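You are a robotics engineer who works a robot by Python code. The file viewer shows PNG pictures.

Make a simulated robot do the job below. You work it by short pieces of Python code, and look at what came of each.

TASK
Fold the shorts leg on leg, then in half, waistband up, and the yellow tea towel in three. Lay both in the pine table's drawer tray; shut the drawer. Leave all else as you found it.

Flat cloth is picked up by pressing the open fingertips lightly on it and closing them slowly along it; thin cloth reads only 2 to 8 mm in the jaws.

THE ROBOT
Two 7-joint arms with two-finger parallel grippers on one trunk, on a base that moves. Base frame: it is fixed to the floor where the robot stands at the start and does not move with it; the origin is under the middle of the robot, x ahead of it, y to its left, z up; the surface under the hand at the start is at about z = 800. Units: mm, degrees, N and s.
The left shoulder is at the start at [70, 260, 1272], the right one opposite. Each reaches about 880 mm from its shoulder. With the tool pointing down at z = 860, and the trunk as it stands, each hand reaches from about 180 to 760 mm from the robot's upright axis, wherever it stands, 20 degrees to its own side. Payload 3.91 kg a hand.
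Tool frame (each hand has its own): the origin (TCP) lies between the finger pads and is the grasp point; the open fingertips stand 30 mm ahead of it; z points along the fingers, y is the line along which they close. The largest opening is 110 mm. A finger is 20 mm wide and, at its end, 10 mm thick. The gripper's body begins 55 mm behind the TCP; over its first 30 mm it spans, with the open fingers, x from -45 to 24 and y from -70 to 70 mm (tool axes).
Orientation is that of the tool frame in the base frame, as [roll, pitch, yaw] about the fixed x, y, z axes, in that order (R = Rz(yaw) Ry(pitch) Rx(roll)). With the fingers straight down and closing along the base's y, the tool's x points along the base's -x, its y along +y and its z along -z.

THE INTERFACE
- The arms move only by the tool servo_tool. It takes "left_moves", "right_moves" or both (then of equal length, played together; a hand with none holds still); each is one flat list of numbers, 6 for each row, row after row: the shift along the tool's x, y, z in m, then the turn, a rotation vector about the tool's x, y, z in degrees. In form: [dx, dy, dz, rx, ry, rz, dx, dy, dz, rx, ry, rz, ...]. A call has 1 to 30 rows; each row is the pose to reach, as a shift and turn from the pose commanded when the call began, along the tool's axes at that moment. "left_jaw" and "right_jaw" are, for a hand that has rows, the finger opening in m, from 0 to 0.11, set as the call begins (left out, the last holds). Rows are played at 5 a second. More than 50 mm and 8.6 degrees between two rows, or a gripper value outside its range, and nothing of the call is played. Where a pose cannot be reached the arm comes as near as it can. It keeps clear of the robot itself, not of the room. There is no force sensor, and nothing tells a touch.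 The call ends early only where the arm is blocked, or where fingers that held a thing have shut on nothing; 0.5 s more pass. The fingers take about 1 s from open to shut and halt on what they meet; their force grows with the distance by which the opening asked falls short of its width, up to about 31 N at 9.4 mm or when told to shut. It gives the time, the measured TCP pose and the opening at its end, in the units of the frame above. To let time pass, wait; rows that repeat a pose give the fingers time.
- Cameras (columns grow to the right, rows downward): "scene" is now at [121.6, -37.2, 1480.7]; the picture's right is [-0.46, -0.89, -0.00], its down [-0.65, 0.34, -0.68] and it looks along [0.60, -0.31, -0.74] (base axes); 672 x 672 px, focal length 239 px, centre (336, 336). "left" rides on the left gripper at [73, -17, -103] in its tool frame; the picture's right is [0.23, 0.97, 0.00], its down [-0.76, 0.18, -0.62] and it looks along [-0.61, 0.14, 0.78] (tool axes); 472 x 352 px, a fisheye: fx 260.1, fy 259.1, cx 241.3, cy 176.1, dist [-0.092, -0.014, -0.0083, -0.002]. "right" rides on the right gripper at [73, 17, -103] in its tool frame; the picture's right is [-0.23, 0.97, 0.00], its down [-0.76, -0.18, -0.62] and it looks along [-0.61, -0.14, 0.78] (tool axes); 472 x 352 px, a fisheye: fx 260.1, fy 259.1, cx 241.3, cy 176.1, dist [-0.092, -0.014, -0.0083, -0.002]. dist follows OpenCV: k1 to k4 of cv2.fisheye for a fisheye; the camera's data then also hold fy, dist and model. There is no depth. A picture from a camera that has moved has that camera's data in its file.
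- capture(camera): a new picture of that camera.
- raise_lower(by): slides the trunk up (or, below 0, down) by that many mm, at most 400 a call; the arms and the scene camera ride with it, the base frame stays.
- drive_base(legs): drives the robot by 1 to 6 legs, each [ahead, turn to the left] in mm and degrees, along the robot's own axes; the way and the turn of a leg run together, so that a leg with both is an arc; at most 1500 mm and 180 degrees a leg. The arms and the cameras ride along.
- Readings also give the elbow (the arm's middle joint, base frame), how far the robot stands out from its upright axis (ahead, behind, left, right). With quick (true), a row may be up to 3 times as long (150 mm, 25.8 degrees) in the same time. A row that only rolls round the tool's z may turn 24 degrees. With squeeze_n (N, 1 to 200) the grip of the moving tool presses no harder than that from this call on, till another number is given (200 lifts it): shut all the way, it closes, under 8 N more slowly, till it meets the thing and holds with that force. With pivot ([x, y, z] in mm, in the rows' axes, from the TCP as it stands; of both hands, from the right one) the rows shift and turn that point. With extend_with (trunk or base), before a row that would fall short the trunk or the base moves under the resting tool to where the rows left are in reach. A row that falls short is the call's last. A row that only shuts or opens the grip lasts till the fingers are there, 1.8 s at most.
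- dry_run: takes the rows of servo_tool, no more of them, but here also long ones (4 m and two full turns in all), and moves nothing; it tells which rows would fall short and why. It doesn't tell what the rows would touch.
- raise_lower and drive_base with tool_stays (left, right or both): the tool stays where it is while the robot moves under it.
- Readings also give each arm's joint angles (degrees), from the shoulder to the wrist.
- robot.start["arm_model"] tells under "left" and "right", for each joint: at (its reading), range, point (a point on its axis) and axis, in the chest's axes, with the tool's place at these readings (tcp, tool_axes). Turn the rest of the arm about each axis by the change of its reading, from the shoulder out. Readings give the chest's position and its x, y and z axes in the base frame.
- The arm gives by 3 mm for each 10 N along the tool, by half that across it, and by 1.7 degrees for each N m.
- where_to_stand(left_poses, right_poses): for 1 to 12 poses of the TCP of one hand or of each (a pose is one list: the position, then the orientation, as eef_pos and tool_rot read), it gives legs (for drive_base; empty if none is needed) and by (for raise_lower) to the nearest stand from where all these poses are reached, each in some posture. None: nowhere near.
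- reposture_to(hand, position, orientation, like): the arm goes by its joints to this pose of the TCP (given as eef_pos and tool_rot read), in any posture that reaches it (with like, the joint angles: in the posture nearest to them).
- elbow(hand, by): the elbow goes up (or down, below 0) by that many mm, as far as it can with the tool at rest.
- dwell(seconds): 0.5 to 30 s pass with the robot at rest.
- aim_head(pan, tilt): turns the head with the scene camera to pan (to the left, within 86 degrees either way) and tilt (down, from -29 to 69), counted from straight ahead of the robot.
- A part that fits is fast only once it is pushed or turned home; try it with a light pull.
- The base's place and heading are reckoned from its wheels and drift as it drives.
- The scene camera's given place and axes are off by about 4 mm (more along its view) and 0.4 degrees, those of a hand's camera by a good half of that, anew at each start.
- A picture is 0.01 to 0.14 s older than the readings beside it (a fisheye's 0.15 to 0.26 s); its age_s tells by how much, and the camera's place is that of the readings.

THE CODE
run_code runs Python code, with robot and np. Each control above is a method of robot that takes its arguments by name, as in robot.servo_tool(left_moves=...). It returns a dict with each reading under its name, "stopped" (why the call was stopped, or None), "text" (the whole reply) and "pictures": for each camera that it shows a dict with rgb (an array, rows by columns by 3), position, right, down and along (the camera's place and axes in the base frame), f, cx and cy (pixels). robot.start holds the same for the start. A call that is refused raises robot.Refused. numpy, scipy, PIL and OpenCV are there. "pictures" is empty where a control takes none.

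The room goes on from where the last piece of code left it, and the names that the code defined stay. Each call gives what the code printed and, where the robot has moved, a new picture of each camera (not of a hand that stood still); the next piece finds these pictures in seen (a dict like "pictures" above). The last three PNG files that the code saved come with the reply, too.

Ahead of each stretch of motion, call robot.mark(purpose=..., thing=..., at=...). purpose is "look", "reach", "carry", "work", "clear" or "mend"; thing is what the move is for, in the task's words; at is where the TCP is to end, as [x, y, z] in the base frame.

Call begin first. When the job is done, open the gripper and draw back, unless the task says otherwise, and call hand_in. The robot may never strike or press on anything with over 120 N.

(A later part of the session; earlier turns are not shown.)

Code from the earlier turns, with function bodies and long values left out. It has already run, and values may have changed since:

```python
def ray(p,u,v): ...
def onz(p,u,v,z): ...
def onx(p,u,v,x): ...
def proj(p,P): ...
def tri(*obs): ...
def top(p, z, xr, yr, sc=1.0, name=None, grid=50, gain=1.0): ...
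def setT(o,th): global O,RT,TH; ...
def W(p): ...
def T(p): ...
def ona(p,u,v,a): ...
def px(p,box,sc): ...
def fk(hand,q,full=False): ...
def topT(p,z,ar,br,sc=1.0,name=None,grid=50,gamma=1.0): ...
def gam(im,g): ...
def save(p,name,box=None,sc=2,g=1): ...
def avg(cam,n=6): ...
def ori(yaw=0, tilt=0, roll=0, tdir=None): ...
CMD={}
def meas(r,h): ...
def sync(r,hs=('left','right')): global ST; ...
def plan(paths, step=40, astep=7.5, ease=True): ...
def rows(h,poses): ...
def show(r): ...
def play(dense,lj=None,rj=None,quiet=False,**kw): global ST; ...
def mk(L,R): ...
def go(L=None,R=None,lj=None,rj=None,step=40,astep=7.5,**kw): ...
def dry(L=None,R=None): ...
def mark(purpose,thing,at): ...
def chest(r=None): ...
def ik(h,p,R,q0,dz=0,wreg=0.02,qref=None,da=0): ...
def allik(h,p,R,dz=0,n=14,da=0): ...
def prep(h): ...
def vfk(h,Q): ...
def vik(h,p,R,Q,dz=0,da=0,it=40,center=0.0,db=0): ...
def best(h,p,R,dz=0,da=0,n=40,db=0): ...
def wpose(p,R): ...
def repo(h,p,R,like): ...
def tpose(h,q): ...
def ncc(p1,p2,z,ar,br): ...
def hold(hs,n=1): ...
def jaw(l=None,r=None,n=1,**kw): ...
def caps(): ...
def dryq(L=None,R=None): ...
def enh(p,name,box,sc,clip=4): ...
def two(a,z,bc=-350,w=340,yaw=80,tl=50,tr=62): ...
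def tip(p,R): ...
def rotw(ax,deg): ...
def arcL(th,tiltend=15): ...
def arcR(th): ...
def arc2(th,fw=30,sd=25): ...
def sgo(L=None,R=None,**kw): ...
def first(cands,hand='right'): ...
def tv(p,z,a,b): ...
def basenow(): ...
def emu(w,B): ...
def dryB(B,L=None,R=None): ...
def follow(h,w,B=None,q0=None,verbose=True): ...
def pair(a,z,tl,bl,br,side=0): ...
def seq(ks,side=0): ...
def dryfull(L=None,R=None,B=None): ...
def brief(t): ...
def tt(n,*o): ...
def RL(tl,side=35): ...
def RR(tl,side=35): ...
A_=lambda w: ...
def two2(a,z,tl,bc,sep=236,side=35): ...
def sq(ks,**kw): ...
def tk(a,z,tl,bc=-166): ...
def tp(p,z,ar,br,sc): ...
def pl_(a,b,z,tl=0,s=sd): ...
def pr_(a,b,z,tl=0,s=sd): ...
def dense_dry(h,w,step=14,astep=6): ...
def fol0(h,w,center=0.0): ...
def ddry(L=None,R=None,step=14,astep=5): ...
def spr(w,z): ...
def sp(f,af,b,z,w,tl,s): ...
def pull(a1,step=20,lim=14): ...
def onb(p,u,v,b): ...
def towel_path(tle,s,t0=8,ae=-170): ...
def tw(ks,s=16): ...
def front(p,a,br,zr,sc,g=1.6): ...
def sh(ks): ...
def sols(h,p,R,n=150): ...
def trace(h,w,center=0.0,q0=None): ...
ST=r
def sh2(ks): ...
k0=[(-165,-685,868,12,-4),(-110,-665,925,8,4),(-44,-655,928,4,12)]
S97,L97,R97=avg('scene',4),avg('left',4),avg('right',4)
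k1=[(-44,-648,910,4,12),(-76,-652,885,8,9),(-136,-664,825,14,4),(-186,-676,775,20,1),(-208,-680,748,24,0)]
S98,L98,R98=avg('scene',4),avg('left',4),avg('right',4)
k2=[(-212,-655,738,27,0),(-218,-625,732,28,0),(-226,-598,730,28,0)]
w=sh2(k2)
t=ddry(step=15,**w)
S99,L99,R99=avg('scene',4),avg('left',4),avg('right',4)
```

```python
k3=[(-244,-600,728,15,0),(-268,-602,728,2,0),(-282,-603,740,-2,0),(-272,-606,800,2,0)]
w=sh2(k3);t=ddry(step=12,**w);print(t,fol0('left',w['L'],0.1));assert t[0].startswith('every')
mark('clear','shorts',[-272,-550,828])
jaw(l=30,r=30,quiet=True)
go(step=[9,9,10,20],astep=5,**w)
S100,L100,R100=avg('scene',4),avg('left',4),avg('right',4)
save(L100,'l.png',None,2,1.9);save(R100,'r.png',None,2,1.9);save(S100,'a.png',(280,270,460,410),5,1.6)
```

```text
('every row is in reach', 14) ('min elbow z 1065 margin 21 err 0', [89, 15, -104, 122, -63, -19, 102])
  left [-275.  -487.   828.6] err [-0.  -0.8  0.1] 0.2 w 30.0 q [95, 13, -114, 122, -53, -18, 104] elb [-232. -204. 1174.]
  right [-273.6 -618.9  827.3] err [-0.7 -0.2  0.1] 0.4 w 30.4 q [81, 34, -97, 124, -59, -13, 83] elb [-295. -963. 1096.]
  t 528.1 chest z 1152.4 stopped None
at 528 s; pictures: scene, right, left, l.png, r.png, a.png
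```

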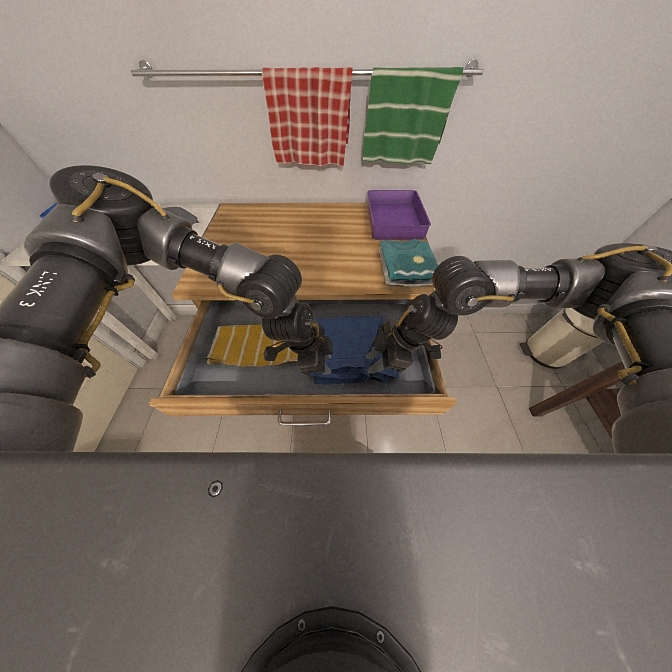

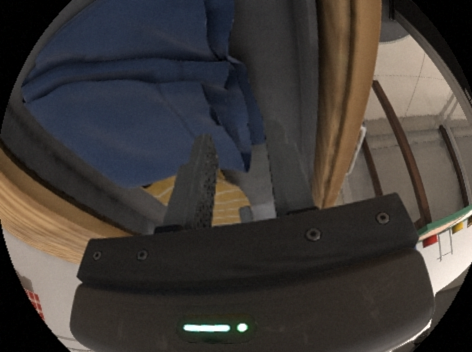

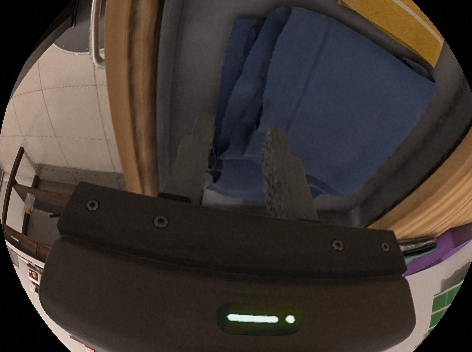

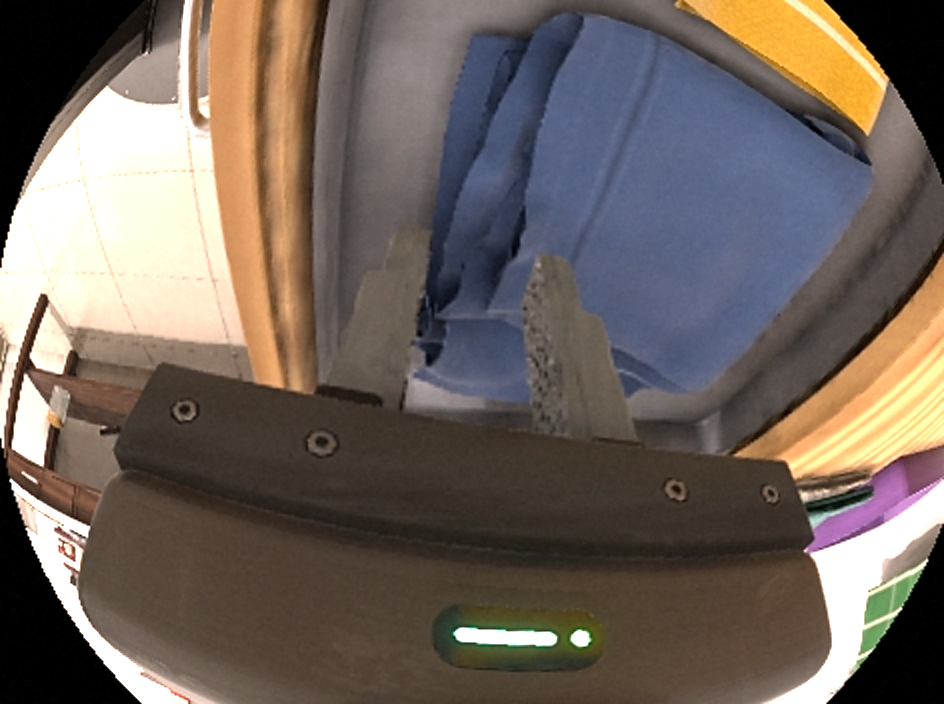

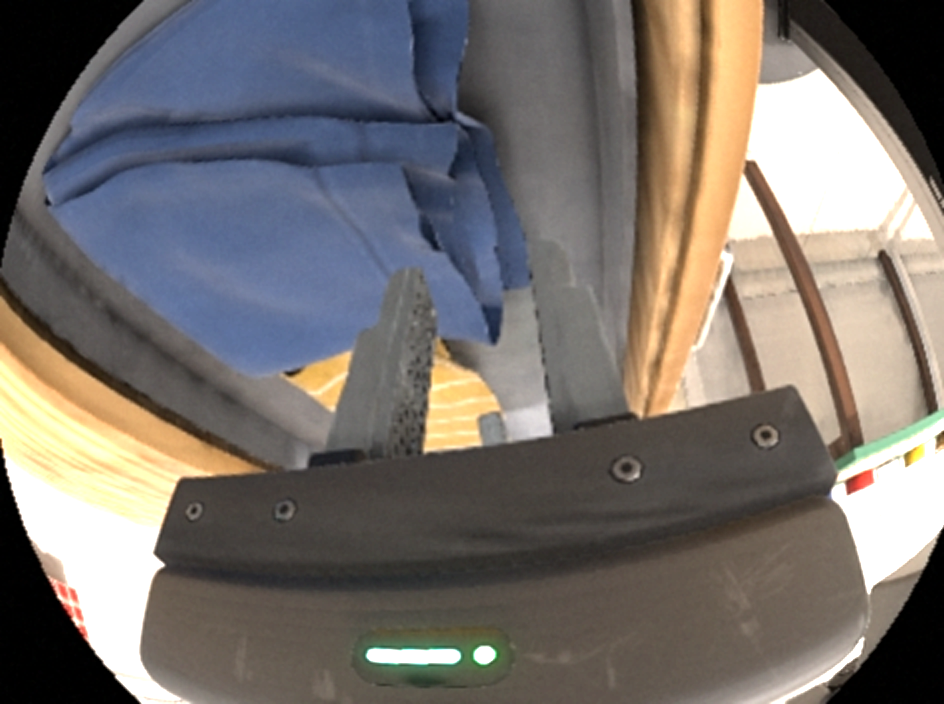

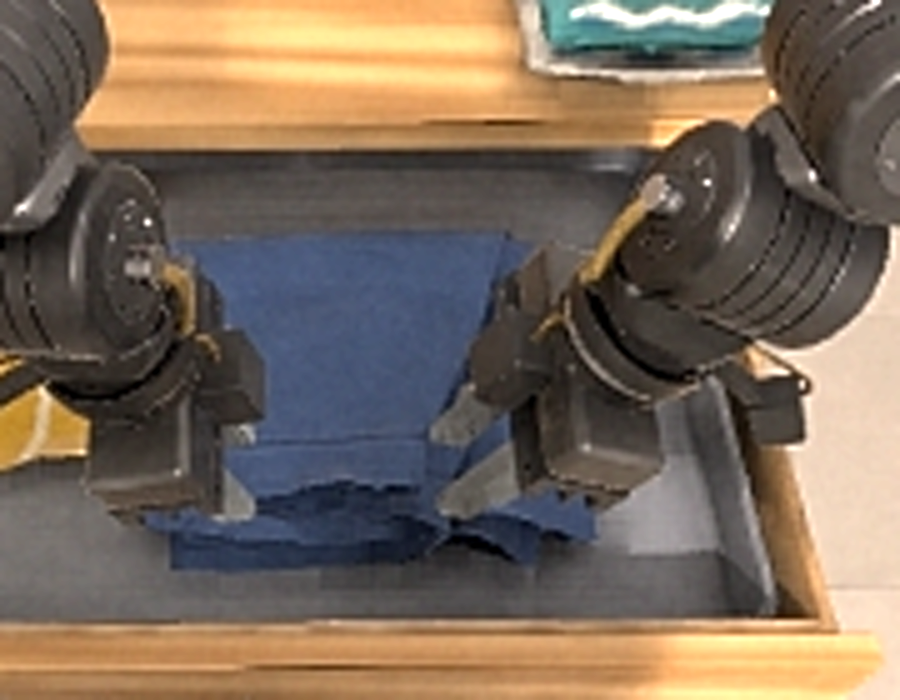

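```python
for b_,t0,s in((-290,45,25),(-260,50,20),(-260,60,25),(-230,55,15),(-330,35,25),(-260,35,20)):
    w=[pl_(-300,-400,850,10,20),pl_(-400,b_-20,835,t0*0.6,s),pl_(-425,b_,790,t0*0.85,s),pl_(-415,b_,735,t0,s),pl_(-250,b_,732,t0+8,s),pl_(-100,b_,730,65,s),pl_(10,b_,730,68,s)]
    print(b_,t0,s,dense_dry('left',w,45,8),fol0('left',w,0.1))
print(dryq(R=[pr_(-260,-700,900,5,25)]))
```

```text
-290 45 25 ('left hand would fall short: row 4, 5, 6, 7, 8, 9, 10, 11, 12, 13, 14 (row 4: joint 4 at its end (1 is at the shoulder); short by 22.0 mm and 3.0 degre', 22) ('min elbow z 849 margin 0 err 92', [22, 31, -33, 83, -12, -12, -42])
-260 50 20 ('left hand would fall short: row 4, 5, 6, 7, 8, 9, 10, 11, 12, 13, 14, 15 (row 4: joint 4 at its end (1 is at the shoulder); short by 28.0 mm and 3.0 d', 22) ('min elbow z 843 margin 0 err 99', [19, 30, -28, 84, -11, -16, -45])
-260 60 25 ('left hand would fall short: row 4, 5, 6, 7, 8, 9, 10, 11, 12, 13, 14, 15 (row 4: joint 4 at its end (1 is at the shoulder); short by 29.0 mm and 5.0 d', 22) ('min elbow z 856 margin 0 err 102', [22, 33, -31, 81, -15, -9, -42])
-230 55 15 ('left hand would fall short: row 4, 5, 6, 7, 8, 9, 10, 11, 12, 13, 14, 15, 16 (row 4: joint 4 at its end (1 is at the shoulder); short by 23.0 mm and 3', 23) ('min elbow z 828 margin 0 err 104', [16, 28, -20, 85, -12, -20, -51])
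-330 35 25 ('left hand would fall short: row 4, 5, 6, 7, 8, 9, 10, 11, 12 (row 4: joint 4 at its end (1 is at the shoulder); short by 27.0 mm and 3.0 degrees; anot', 21) ('min elbow z 857 margin 0 err 96', [26, 31, -45, 84, -4, -15, -38])
-260 35 20 ('left hand would fall short: row 4, 5, 6, 7, 8, 9, 10, 11, 12, 13, 14 (row 4: joint 3, 4 at its end (1 is at the shoulder); short by 21.0 mm and 1.0 de', 22) ('min elbow z 862 margin 0 err 82', [22, 34, -37, 84, -6, -15, -39])
every row is in reach
at 528 s; pictures: scene
```

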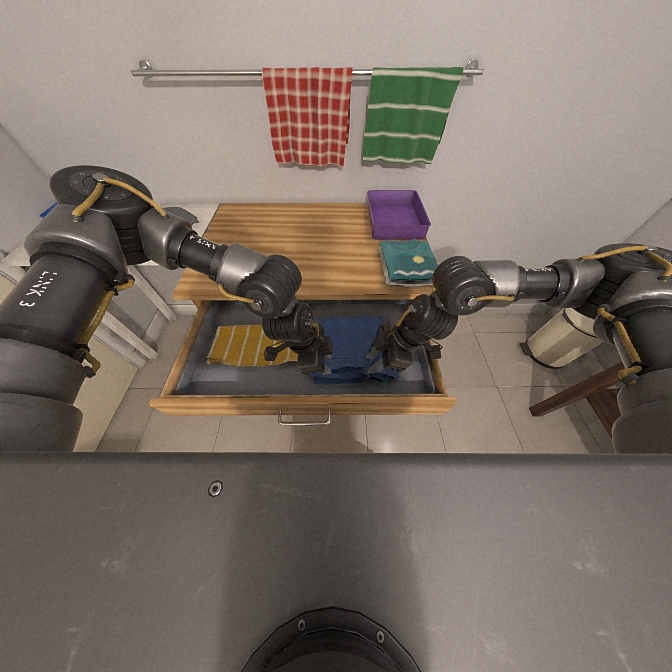

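```python
a0,b0,h0,z0=basenow()
def dense_dryB(h,w,B,step=45,astep=8):
    d=plan({h:emu(w,B)},step,astep)[h]
    return robot.dry_run(**{h+'_moves':rows(h,d[:30])})['text'][:130],len(d)
for dz,da in((120,0),(80,-70),(60,-100),(0,-130)):
  B=(a0+da,b0,h0,z0+dz)
  for b_,t0,s in((-330,35,25),(-370,40,25),(-290,45,25)):
    w=[pl_(-400 if da>-120 else -425,-400,835+dz*0.2,t0*0.4,s),pl_(-428,b_,790,t0*0.8,s),pl_(-418,b_,735,t0,s),pl_(-250,b_,732,t0+10,s),pl_(-100,b_,730,60,s),pl_(10,b_,730,68,s)]
    print(dz,da,b_,t0,s,dense_dryB('left',w,B),fol0('left',emu(w,B),0.1))
```

```text
120 0 -330 35 25 ('left hand would fall short: row 4 (row 4: joint 3, 4 at its end (1 is at the shoulder); short by 12.0 mm and 1.0 degrees; another ', 20) ('min elbow z 854 margin 0 err 2', [31, 24, -65, 55, 13, 4, -30])
120 0 -370 40 25 ('left hand would fall short: row 4 (row 4: joint 3, 4 at its end (1 is at the shoulder); short by 20.0 mm and 1.0 degrees; another ', 19) ('min elbow z 831 margin 0 err 4', [29, 19, -57, 55, 9, 2, -39])
120 0 -290 45 25 ('left hand would fall short: row 4, 5 (row 4: joint 3, 4 at its end (1 is at the shoulder); short by 23.0 mm and 2.0 degrees; anoth', 21) ('min elbow z 861 margin 0 err 6', [31, 27, -64, 54, 11, 8, -29])
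80 -70 -330 35 25 ('every row is in reach', 19) ('min elbow z 878 margin 3 err 0', [41, 20, -65, 44, 6, 7, -28])
80 -70 -370 40 25 ('every row is in reach', 18) ('min elbow z 845 margin 2 err 0', [38, 15, -54, 44, 1, 5, -38])
80 -70 -290 45 25 ('every row is in reach', 19) ('min elbow z 882 margin 1 err 0', [40, 23, -62, 43, 3, 11, -29])
60 -100 -330 35 25 ('every row is in reach', 19) ('min elbow z 896 margin 4 err 0', [46, 18, -69, 37, 5, 9, -24])
60 -100 -370 40 25 ('every row is in reach', 18) ('min elbow z 870 margin 4 err 0', [44, 13, -61, 37, 2, 7, -31])
60 -100 -290 45 25 ('every row is in reach', 19) ('min elbow z 900 margin 3 err 0', [46, 20, -66, 36, 2, 14, -25])
0 -130 -330 35 25 ('every row is in reach', 18) ('min elbow z 932 margin 0 err 0', [52, 21, -72, 43, 1, 4, -19])
0 -130 -370 40 25 ('every row is in reach', 18) ('min elbow z 922 margin 0 err 0', [52, 17, -71, 43, 2, 1, -21])
0 -130 -290 45 25 ('left hand would fall short: row 4, 5, 6 (row 4: joint 3, 4 at its end (1 is at the shoulder); short by 19.0 mm and 3.0 degrees; an', 19) ('min elbow z 943 margin 0 err 4', [53, 24, -75, 42, 2, 8, -16])
at 528 s; pictures: scene
```

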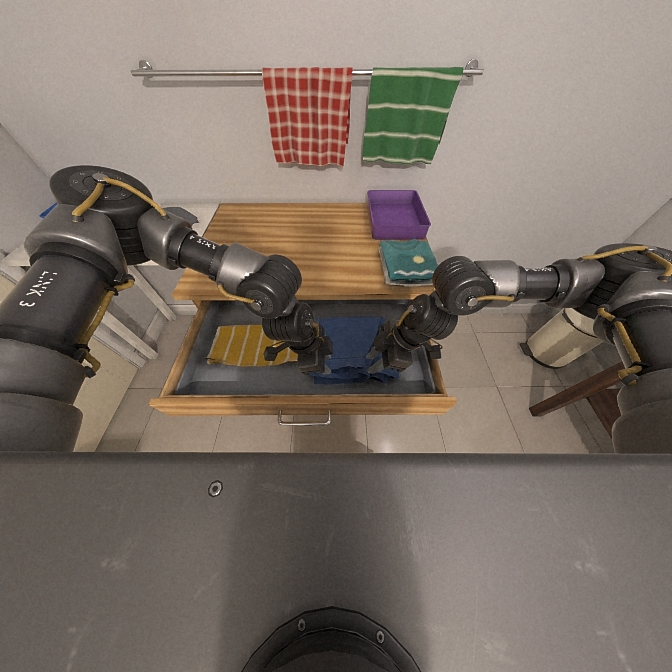

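```python
mark('reach','drawer',[-430,-322,762])
sgo(L=[pl_(-288,-365,835,10,22)],R=[pr_(-270,-740,890,6,25)],lj=0,step=32,quiet=True)
L101,R101,S101=avg('left',6),avg('right',6),avg('scene',8)
r=robot.drive_base(legs=[[-135,0]]);print(r['stopped']);sync(r);show(r);print(basenow())
S102,L102,R102=avg('scene',8),avg('left',6),avg('right',6)
topT(S101,715,(-340,60),(-800,-60),1.35,'t.png',50,1.7);save(L102,'l.png',None,2,1.7);save(R101,'r.png',None,2,1.8)
```

```text
None
  left [-427.4 -352.1  861.3] err [0. 0. 0.] 0.0 w 0.0 q [99, 40, -116, 139, -49, -22, 88] elb [-436.  -33. 1185.]
  right [-407.4 -750.8  916.1] err [0. 0. 0.] 0.0 w 30.4 q [92, 58, -91, 133, -64, 3, 74] elb [ -531. -1078.  1159.]
  t 531.3 chest z 1151.3 stopped None
(np.float64(-819.5472351221293), np.float64(-513.3758656225215), np.float64(-0.9211560040257858), 1151.3)
at 531 s; pictures: scene, right, left, t.png, l.png, r.png
```

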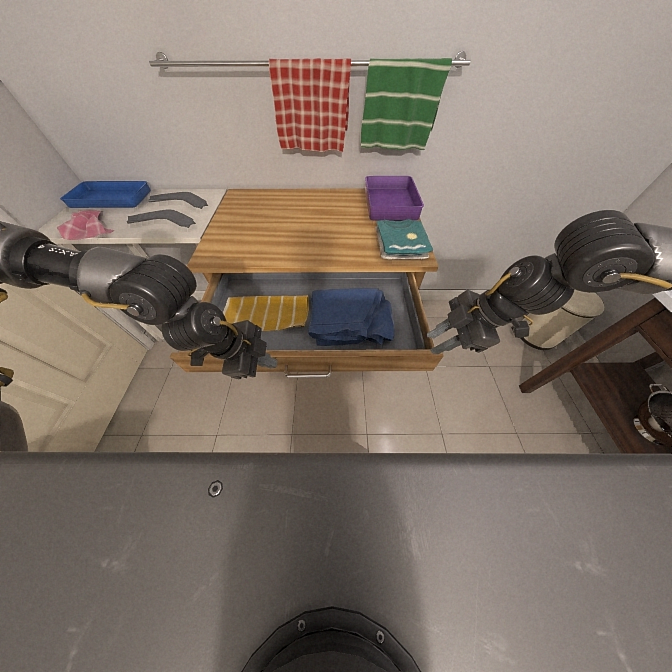

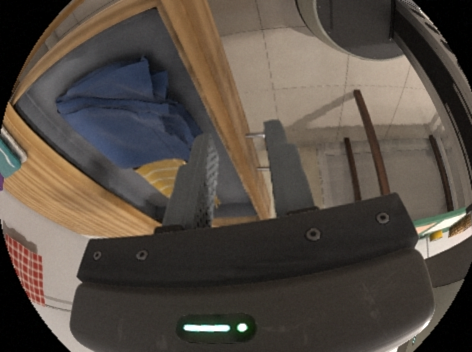

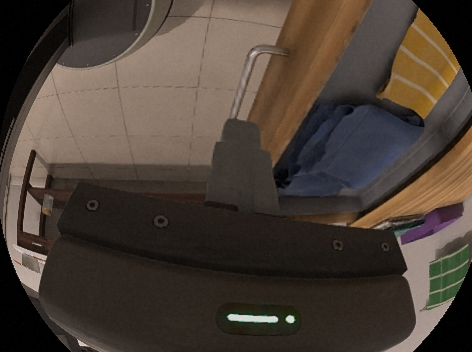

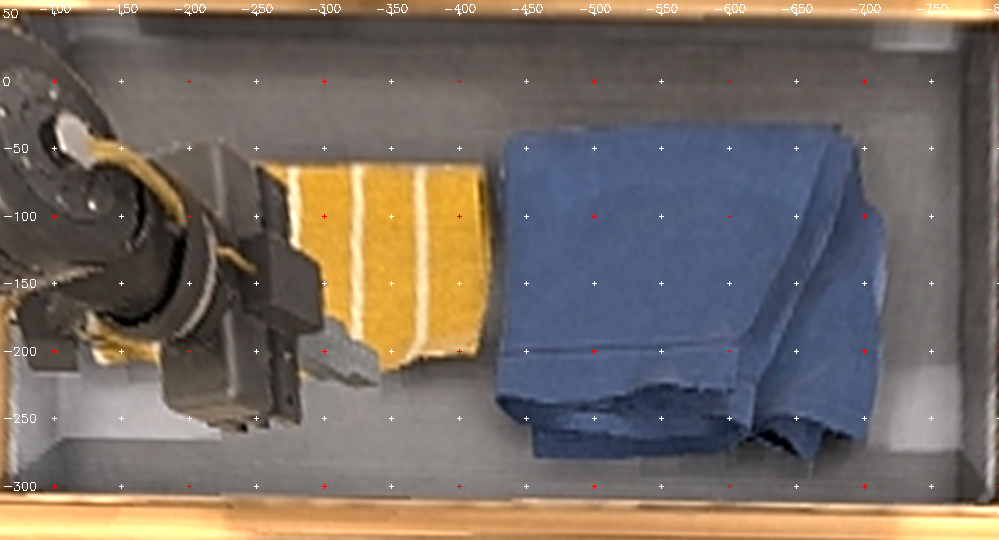

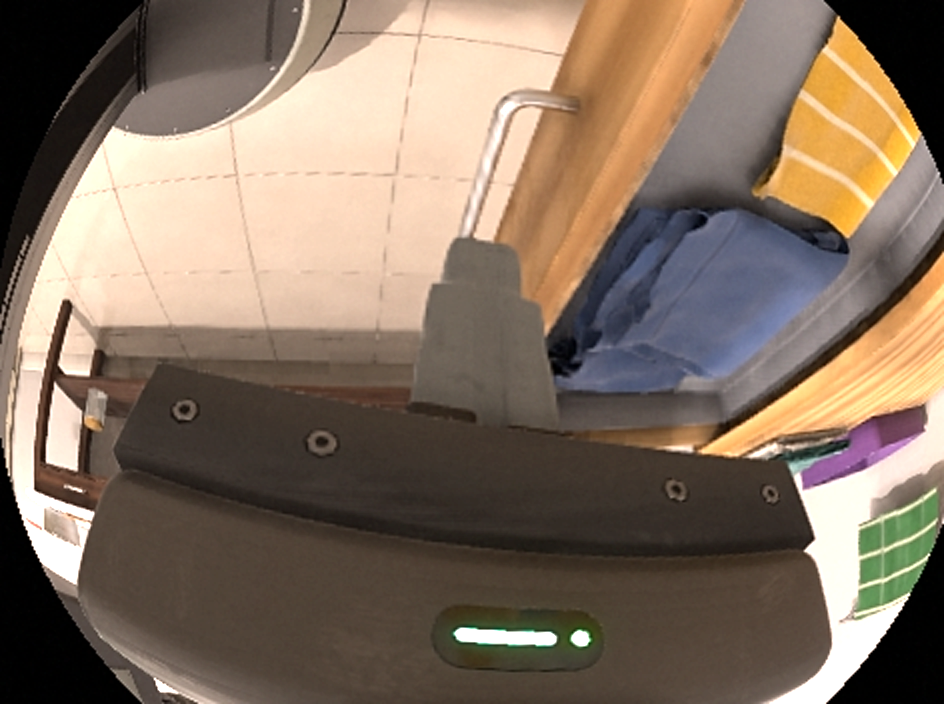

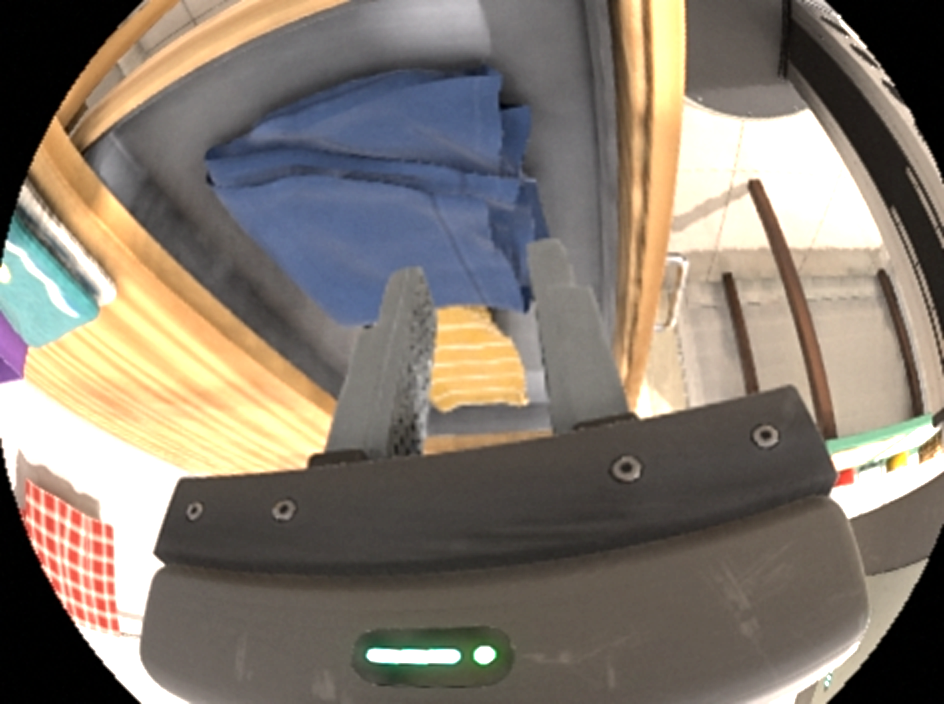

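```python
fl=px(L102,(0,0),2);fr=px(R101,(0,0),2);gs=tp(S101,715,(-340,60),(-800,-60),1.35)
tt('waist left corner',fl(738,208),gs(497,398),px(L100,(0,0),2)(580,15))
tt('waist left corner2',px(L100,(0,0),2)(580,15),fr(523,310))
tt('waist right',fr(488,203),px(R100,(0,0),2)(403,167),gs(738,385))
tt('hem right top',fr(500,75),gs(865,438))
fs=px(S102,(0,0),1)
tt('post foot',fl(578,104),px(S102,(0,0),1)(288,367))
print([onz_ for onz_ in [T(onz(*fl(578,104),723)).round(),T(onz(*fl(508,102),723)).round(),T(onz(*fl(585,0),686)).round(),T(onz(*fl(510,200),686)).round()]])
w=[pl_(-425,-335,790,22,25),pl_(-412,-330,738,34,25),pl_(-380,-330,735,36,25),pl_(-250,-330,732,45,25),pl_(-100,-330,730,60,25),pl_(12,-330,730,68,25)]
print(dense_dry('left',w,30,6),fol0('left',w,0.1));trace('left',w[:4],0.1)
save(S102,'a.png',(190,250,450,390),4,1.5)
```

```text
waist left corner [-236.6 -425.4  718.5] [13.4, 3.2, 11.2]
waist left corner2 [-244.5 -431.   723.1] [2.4, 2.4]
waist right [-241.7 -603.1  740.2] [2.8, 2.0, 2.9]
hem right top [-268.4 -699.2  721.4] [1.0, 1.0]
post foot [-358.8 -373.9  711. ] [0.2, 0.2]
[array([-364., -367.,  723.]), array([-398., -373.,  723.]), array([-366., -319.,  686.]), array([-366., -475.,  686.])]
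('every row is in reach', 21) ('min elbow z 936 margin 3 err 0', [54, 20, -74, 41, 2, 5, -17])
     [  91   45 -112  140  -50  -30   81] e 0 [-450.   -8. 1143.]
     [  82   50 -108  141  -47  -37   70] e 0 [-477.   18. 1104.]
     [  72   55 -103  140  -41  -43   56] e 0 [-508.   36. 1067.]
     [ 60  57 -98 137 -30 -48  38] e 0 [-540.   47. 1030.]
     [ 47  59 -92 134 -14 -50  17] e 0 [-575.   54.  996.]
     [ 47  58 -90 131 -14 -48  16] e 0 [-571.   50.  994.]
     [ 47  57 -88 128 -15 -46  15] e 0 [-567.   46.  991.]
     [ 47  56 -87 125 -15 -44  14] e 0 [-562.   41.  988.]
     [ 47  54 -85 121 -14 -42  12] e 0 [-556.   36.  985.]
     [ 47  53 -84 118 -14 -40  10] e 0 [-551.   30.  981.]
     [ 47  51 -82 114 -13 -38   8] e 0 [-545.   23.  977.]
     [ 47  50 -81 110 -13 -35   7] e 0 [-538.   16.  974.]
at 531 s; pictures: scene, a.png
```

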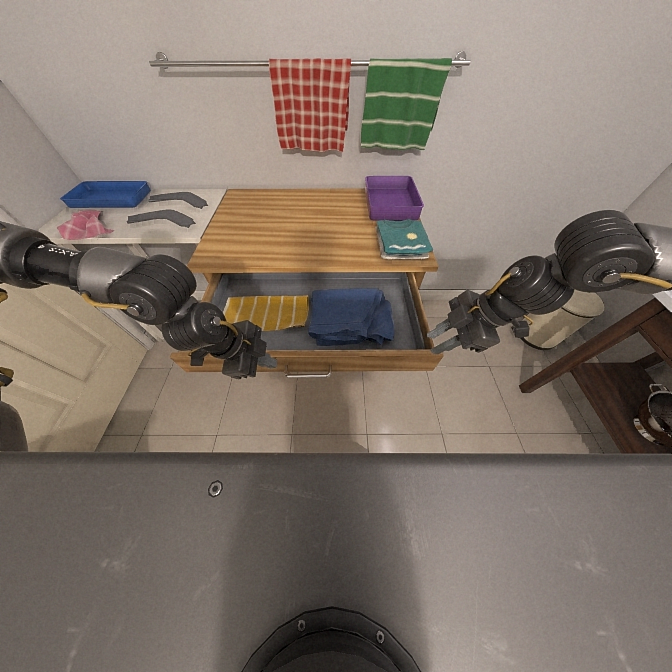

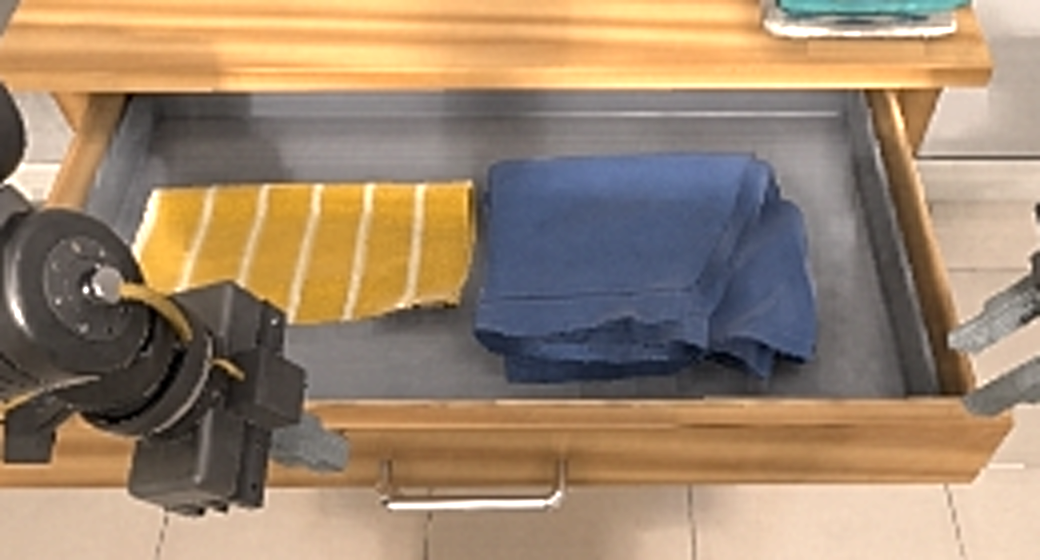

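```python
w1=[pl_(-415,-340,790,20,25),pl_(-398,-332,735,32,25)]
w2=[pl_(-365,-332,728,35,25),pl_(-250,-332,726,45,25),pl_(-100,-332,725,61,25),pl_(-30,-332,725,68,25)]
t=dense_dry('left',w1+w2,30,6);print(t);assert t[0].startswith('every')
go(L=w1,step=25,astep=6,quiet=True)
mark('work','drawer',[-20,-320,735])
def push(w,step,astep=5):
    d=plan({'left':w},step,astep)['left'];assert len(d)<=30
    r=robot.servo_tool(left_moves=rows('left',d));globals()['ST']=r;CMD['left']=d[-1];show(r)
    p,Rm=meas(r,'left');print('tip',(p+30*Rm[:,2]).round(1))
push(w2,[11,18,18,14])
S103,L103=avg('scene',6),avg('left',4)
save(S103,'a.png',(180,230,450,340),4,1.4);save(L103,'l.png',None,2,1.6)
```

```text
('every row is in reach', 18)
  left [ -64.5 -322.1  735.9] err [-9.3 -2.8  0.7] 0.8 w 0.0 q [59, 28, -101, 58, 17, -7, 2] elb [-446. -107.  966.]
  right [-410.9 -751.3  917.8] err [-3.4 -0.4  1.7] 0.2 w 30.4 q [92, 58, -91, 133, -64, 3, 74] elb [ -532. -1077.  1160.]
  t 538.1 chest z 1151.9 stopped None
tip [ -39.6 -335.1  725.6]
at 538 s; pictures: scene, right, left, a.png, l.png
```

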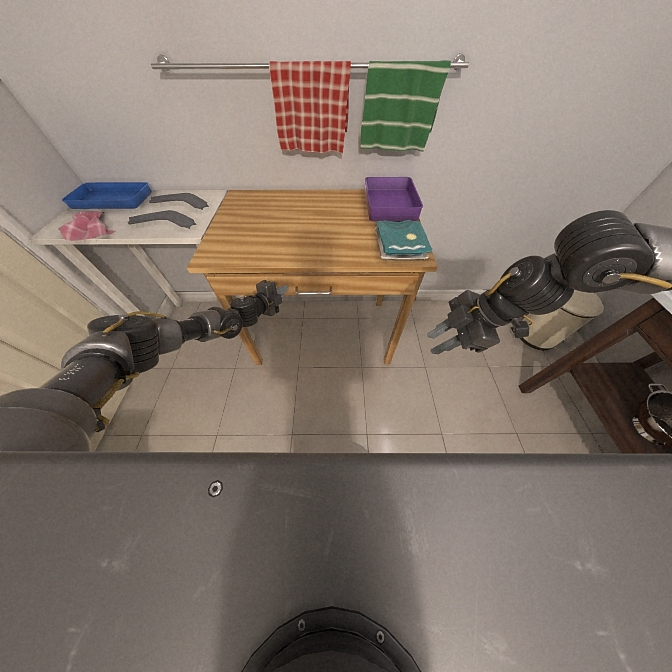

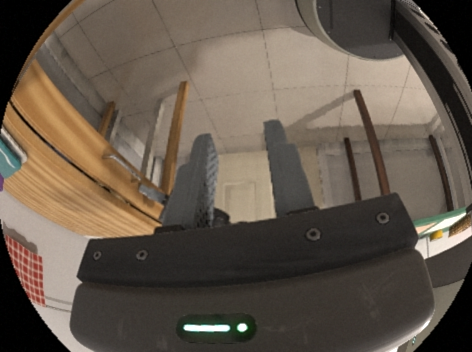

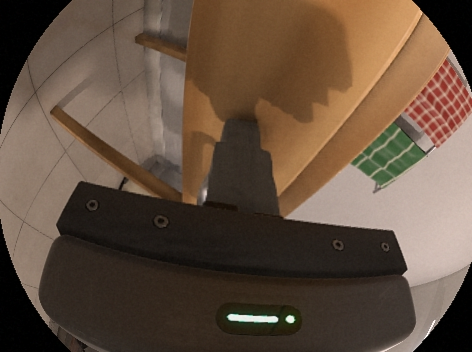

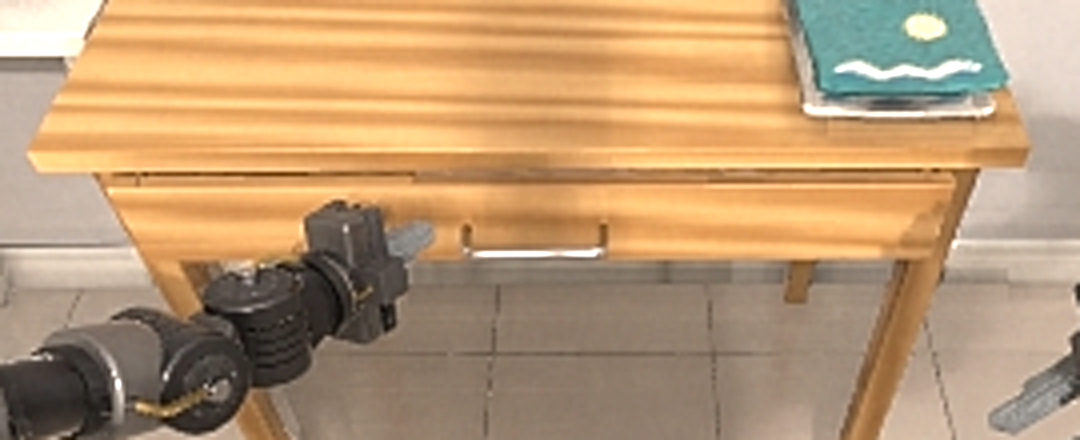

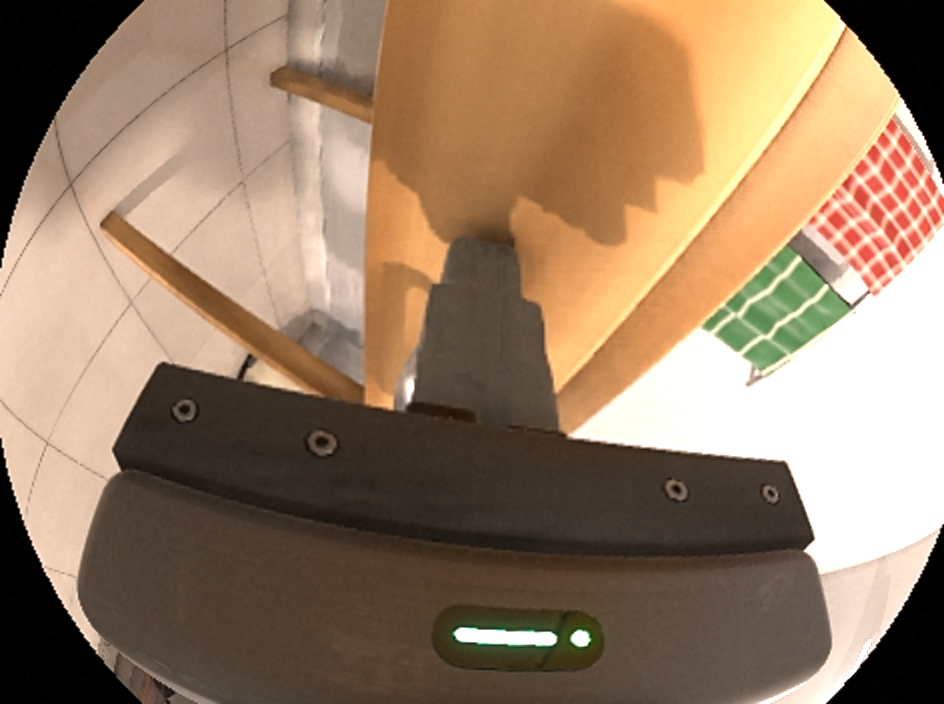

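```python
last=None
for a1 in(6,14,20,26,32):
    push([pl_(a1,-332,725,68,25)],10)
    p,Rm=meas(ST,'left');ta=(p+30*Rm[:,2])[0]
    if a1-ta>14.5: break
S104,L104=avg('scene',6),avg('left',4)
save(S104,'a.png',(180,230,450,340),4,1.4);save(L104,'l.png',None,2,1.6)
```

```text
left [ -27.5 -322.4  735.8] err [-8.3 -3.   0.6] 0.8 w 0.0 q [59, 21, -99, 43, 14, 2, 4] elb [-433. -149.  961.]
  right [-411.1 -751.5  917.7] err [-3.6 -0.7  1.6] 0.2 w 30.4 q [92, 58, -91, 133, -64, 3, 74] elb [ -532. -1077.  1160.]
  t 539.3 chest z 1151.9 stopped None
tip [  -2.5 -335.4  725.6]
  left [ -19.6 -322.5  735.8] err [-8.4 -3.1  0.6] 0.8 w 0.0 q [59, 19, -99, 38, 14, 4, 4] elb [-430. -161.  960.]
  right [-410.9 -751.5  917.7] err [-3.5 -0.6  1.6] 0.2 w 30.4 q [92, 58, -91, 133, -64, 3, 74] elb [ -532. -1077.  1160.]
  t 539.9 chest z 1151.9 stopped None
tip [   5.4 -335.5  725.6]
  left [ -14.1 -322.5  735.8] err [-8.9 -3.2  0.6] 0.8 w 0.0 q [59, 18, -98, 35, 14, 6, 5] elb [-429. -172.  958.]
  right [-411.1 -751.5  917.7] err [-3.6 -0.7  1.6] 0.2 w 30.4 q [92, 58, -91, 133, -64, 3, 74] elb [ -532. -1077.  1160.]
  t 540.5 chest z 1151.9 stopped None
tip [  10.9 -335.6  725.6]
  left [  -7.6 -322.6  735.8] err [-8.4 -3.2  0.6] 0.8 w 0.0 q [59, 15, -98, 30, 13, 9, 5] elb [-426. -186.  956.]
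  right [-411.2 -751.7  917.7] err [-3.8 -0.8  1.6] 0.2 w 30.4 q [92, 58, -91, 133, -64, 3, 74] elb [ -532. -1077.  1160.]
  t 541.0 chest z 1151.9 stopped None
tip [  17.4 -335.6  725.6]
  left [  -7.6 -322.3  735.7] err [-14.4  -3.    0.5] 1.2 w 0.0 q [59, 13, -98, 25, 13, 12, 5] elb [-426. -200.  953.]
  right [-414.2 -751.1  919.1] err [-6.8 -0.3  3. ] 0.4 w 30.4 q [92, 58, -91, 133, -64, 3, 74] elb [ -532. -1077.  1160.]
  t 541.8 chest z 1151.9 stopped None
tip [  17.3 -335.6  725.6]
at 542 s; pictures: scene, right, left, a.png, l.png
```

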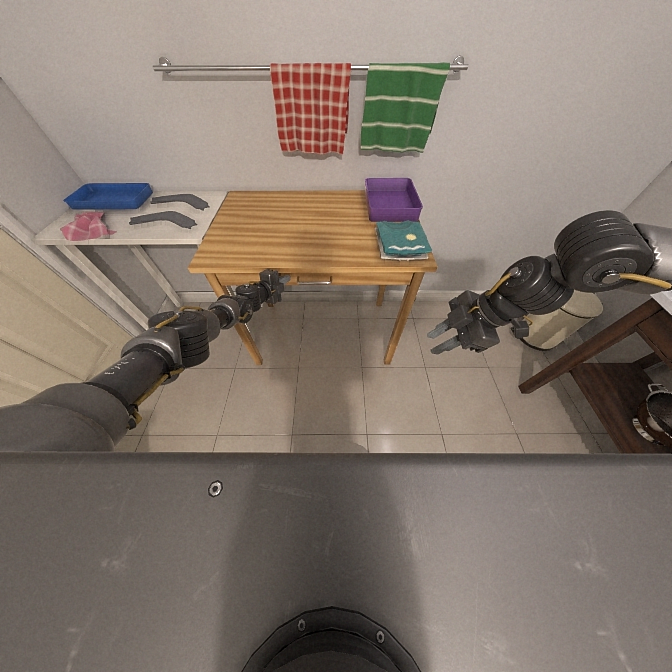

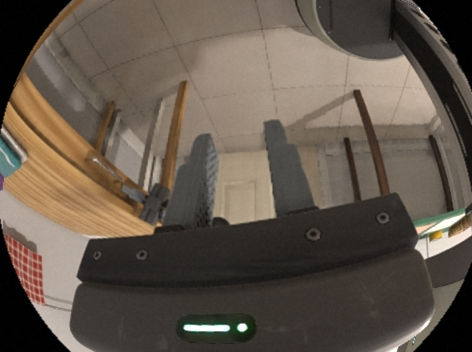

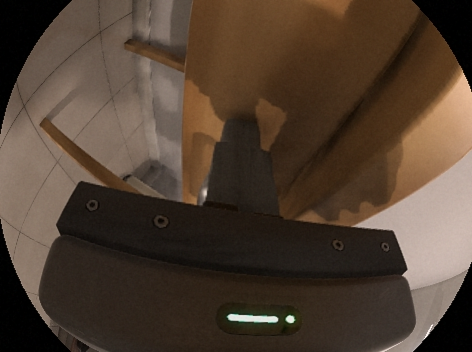

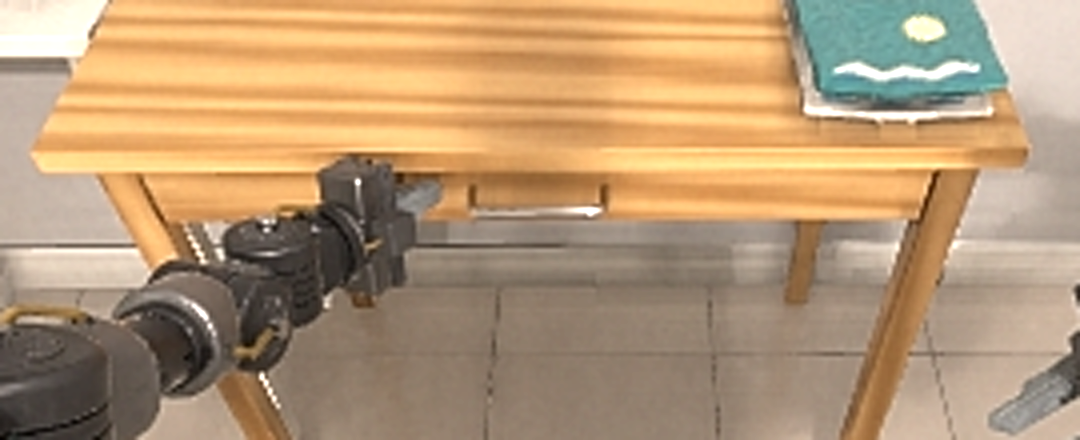

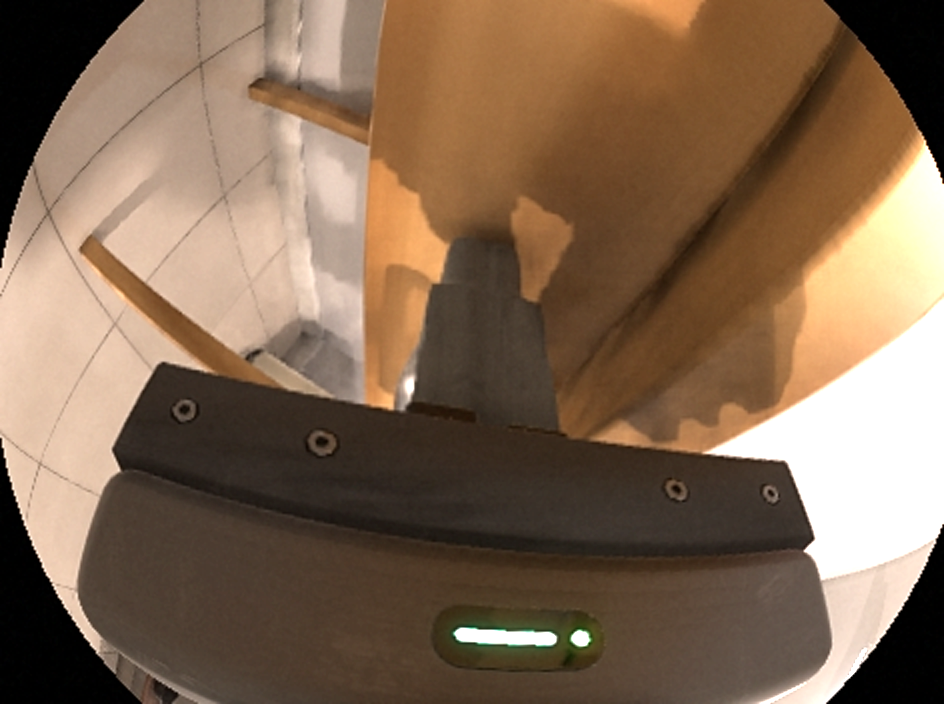

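```python
mark('clear','drawer',[-255,-290,830])
sgo(L=[pl_(-60,-330,730,68,25)],step=22,quiet=True)
L105=avg('left',6)
sgo(L=[pl_(-230,-300,815,62,28)],R=[CMD['right']],lj=70,rj=70,step=32)
S106,L106,R106=avg('scene',8),avg('left',6),avg('right',6)
save(S106,'a.png',(180,230,450,340),4,1.4);save(L105,'l.png',None,2,1.6);save(L106,'l2.png',None,2,1.6)
```

```text
left [-255.5 -285.9  828.8] err [-2.1 -0.   1.4] 0.3 w 70.3 q [64, 57, -108, 116, 18, -31, -6] elb [-535.   48. 1043.]
  right [-409.6 -751.1  917. ] err [-2.1 -0.2  0.9] 0.0 w 70.3 q [92, 58, -91, 133, -64, 3, 74] elb [ -533. -1078.  1159.]
  t 545.2 chest z 1151.2 stopped None
at 545 s; pictures: scene, right, left, a.png, l.png, l2.png
```

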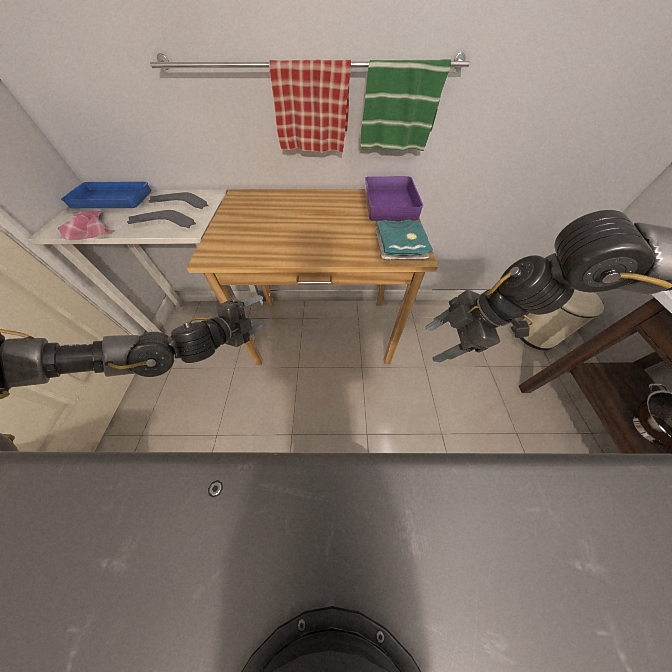

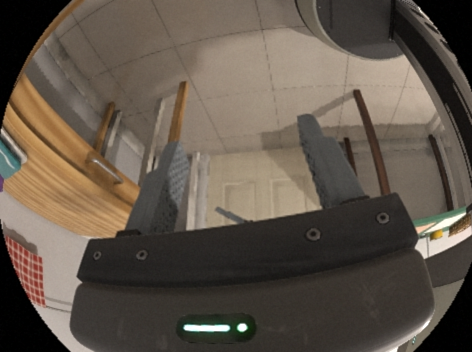

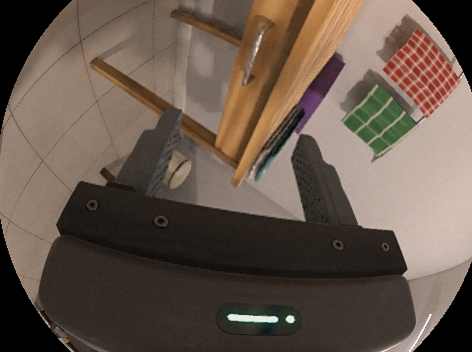

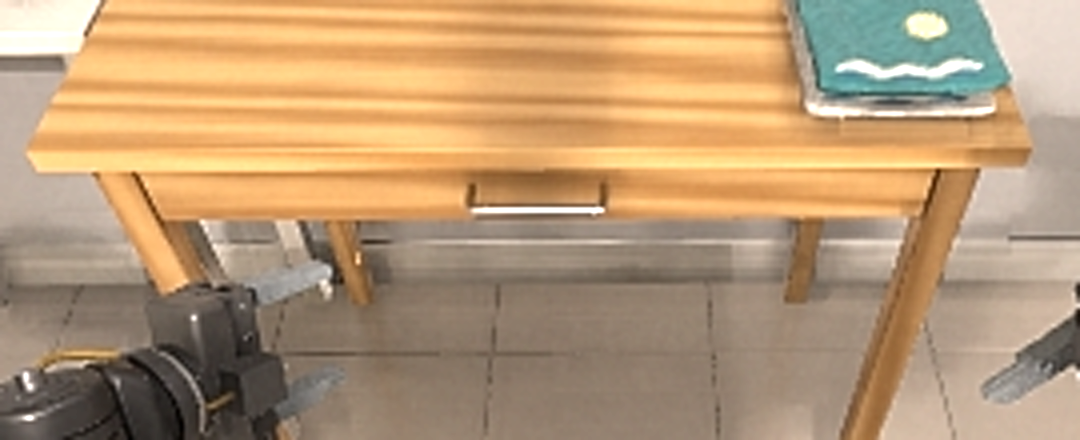

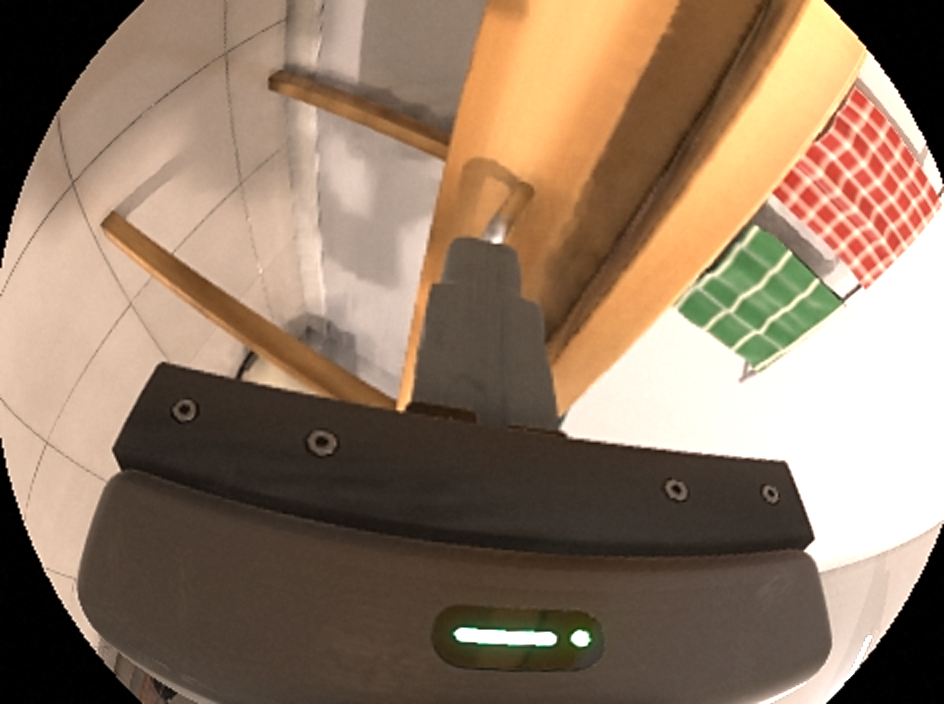

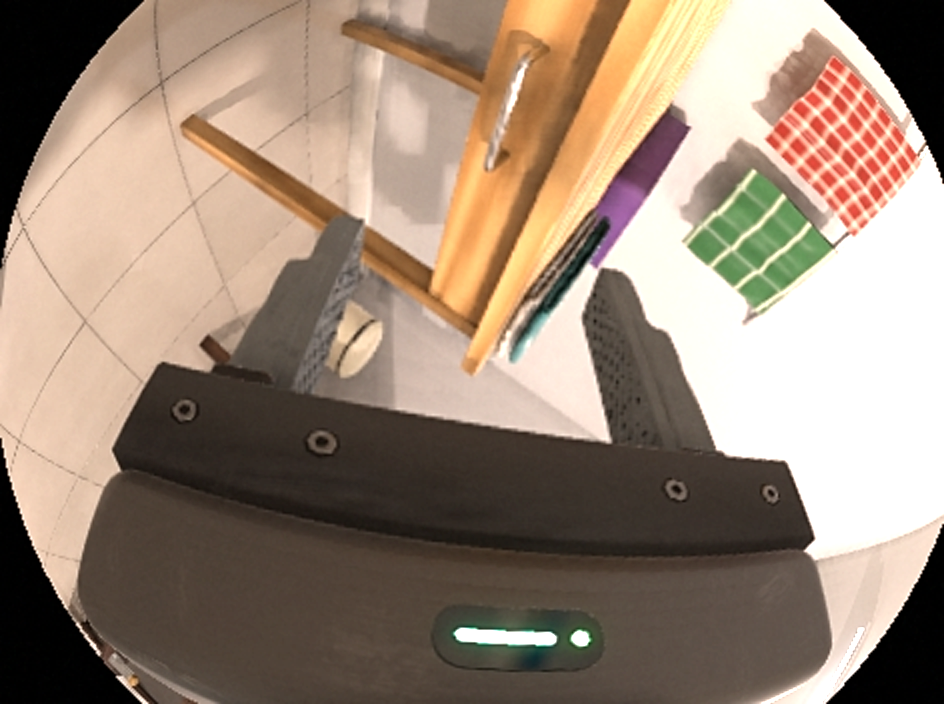

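```python
from PIL import Image
r = robot.capture(camera="scene")
Image.fromarray(r["pictures"]["scene"]["rgb"]).resize((1008,1008), Image.LANCZOS).save("final_scene.png")
print(r["text"][:1500])
```

```text
taken
at 545 s; pictures: final_scene.png
```

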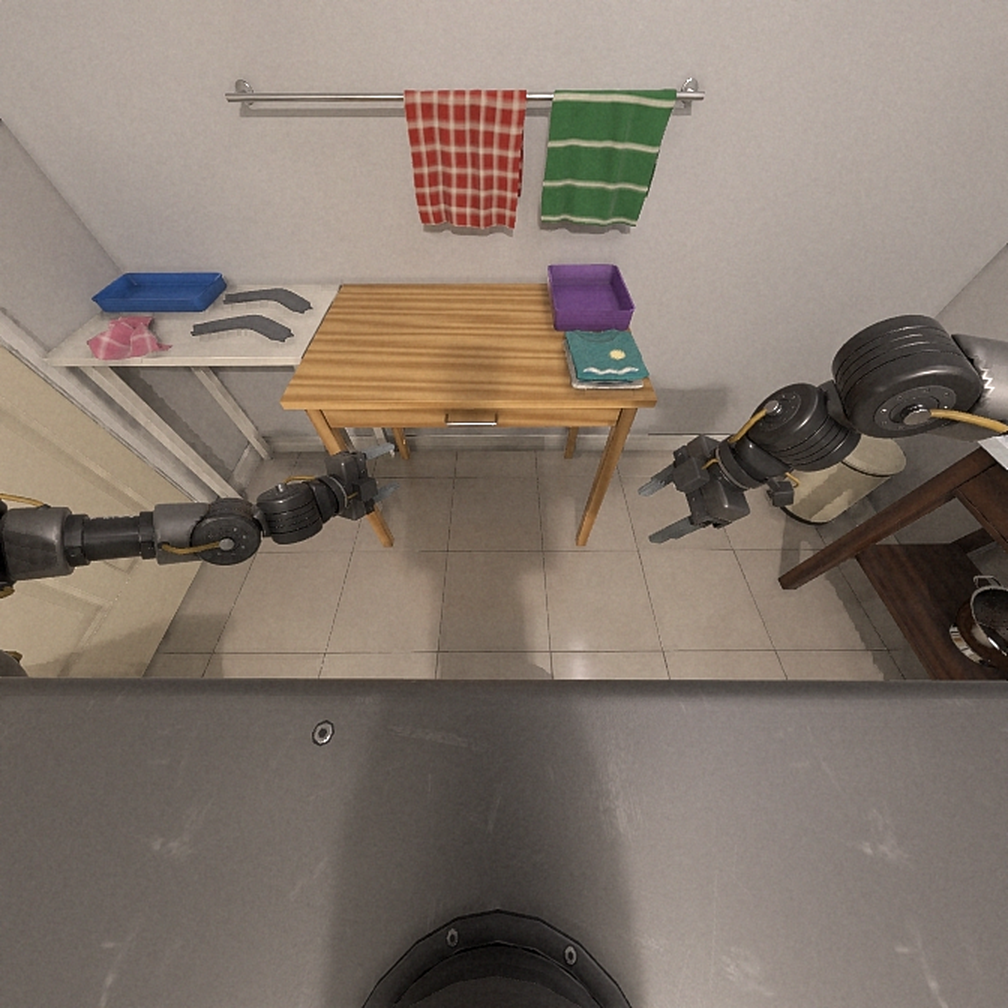

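Request:
hand_in()

```text
Handed in.
```

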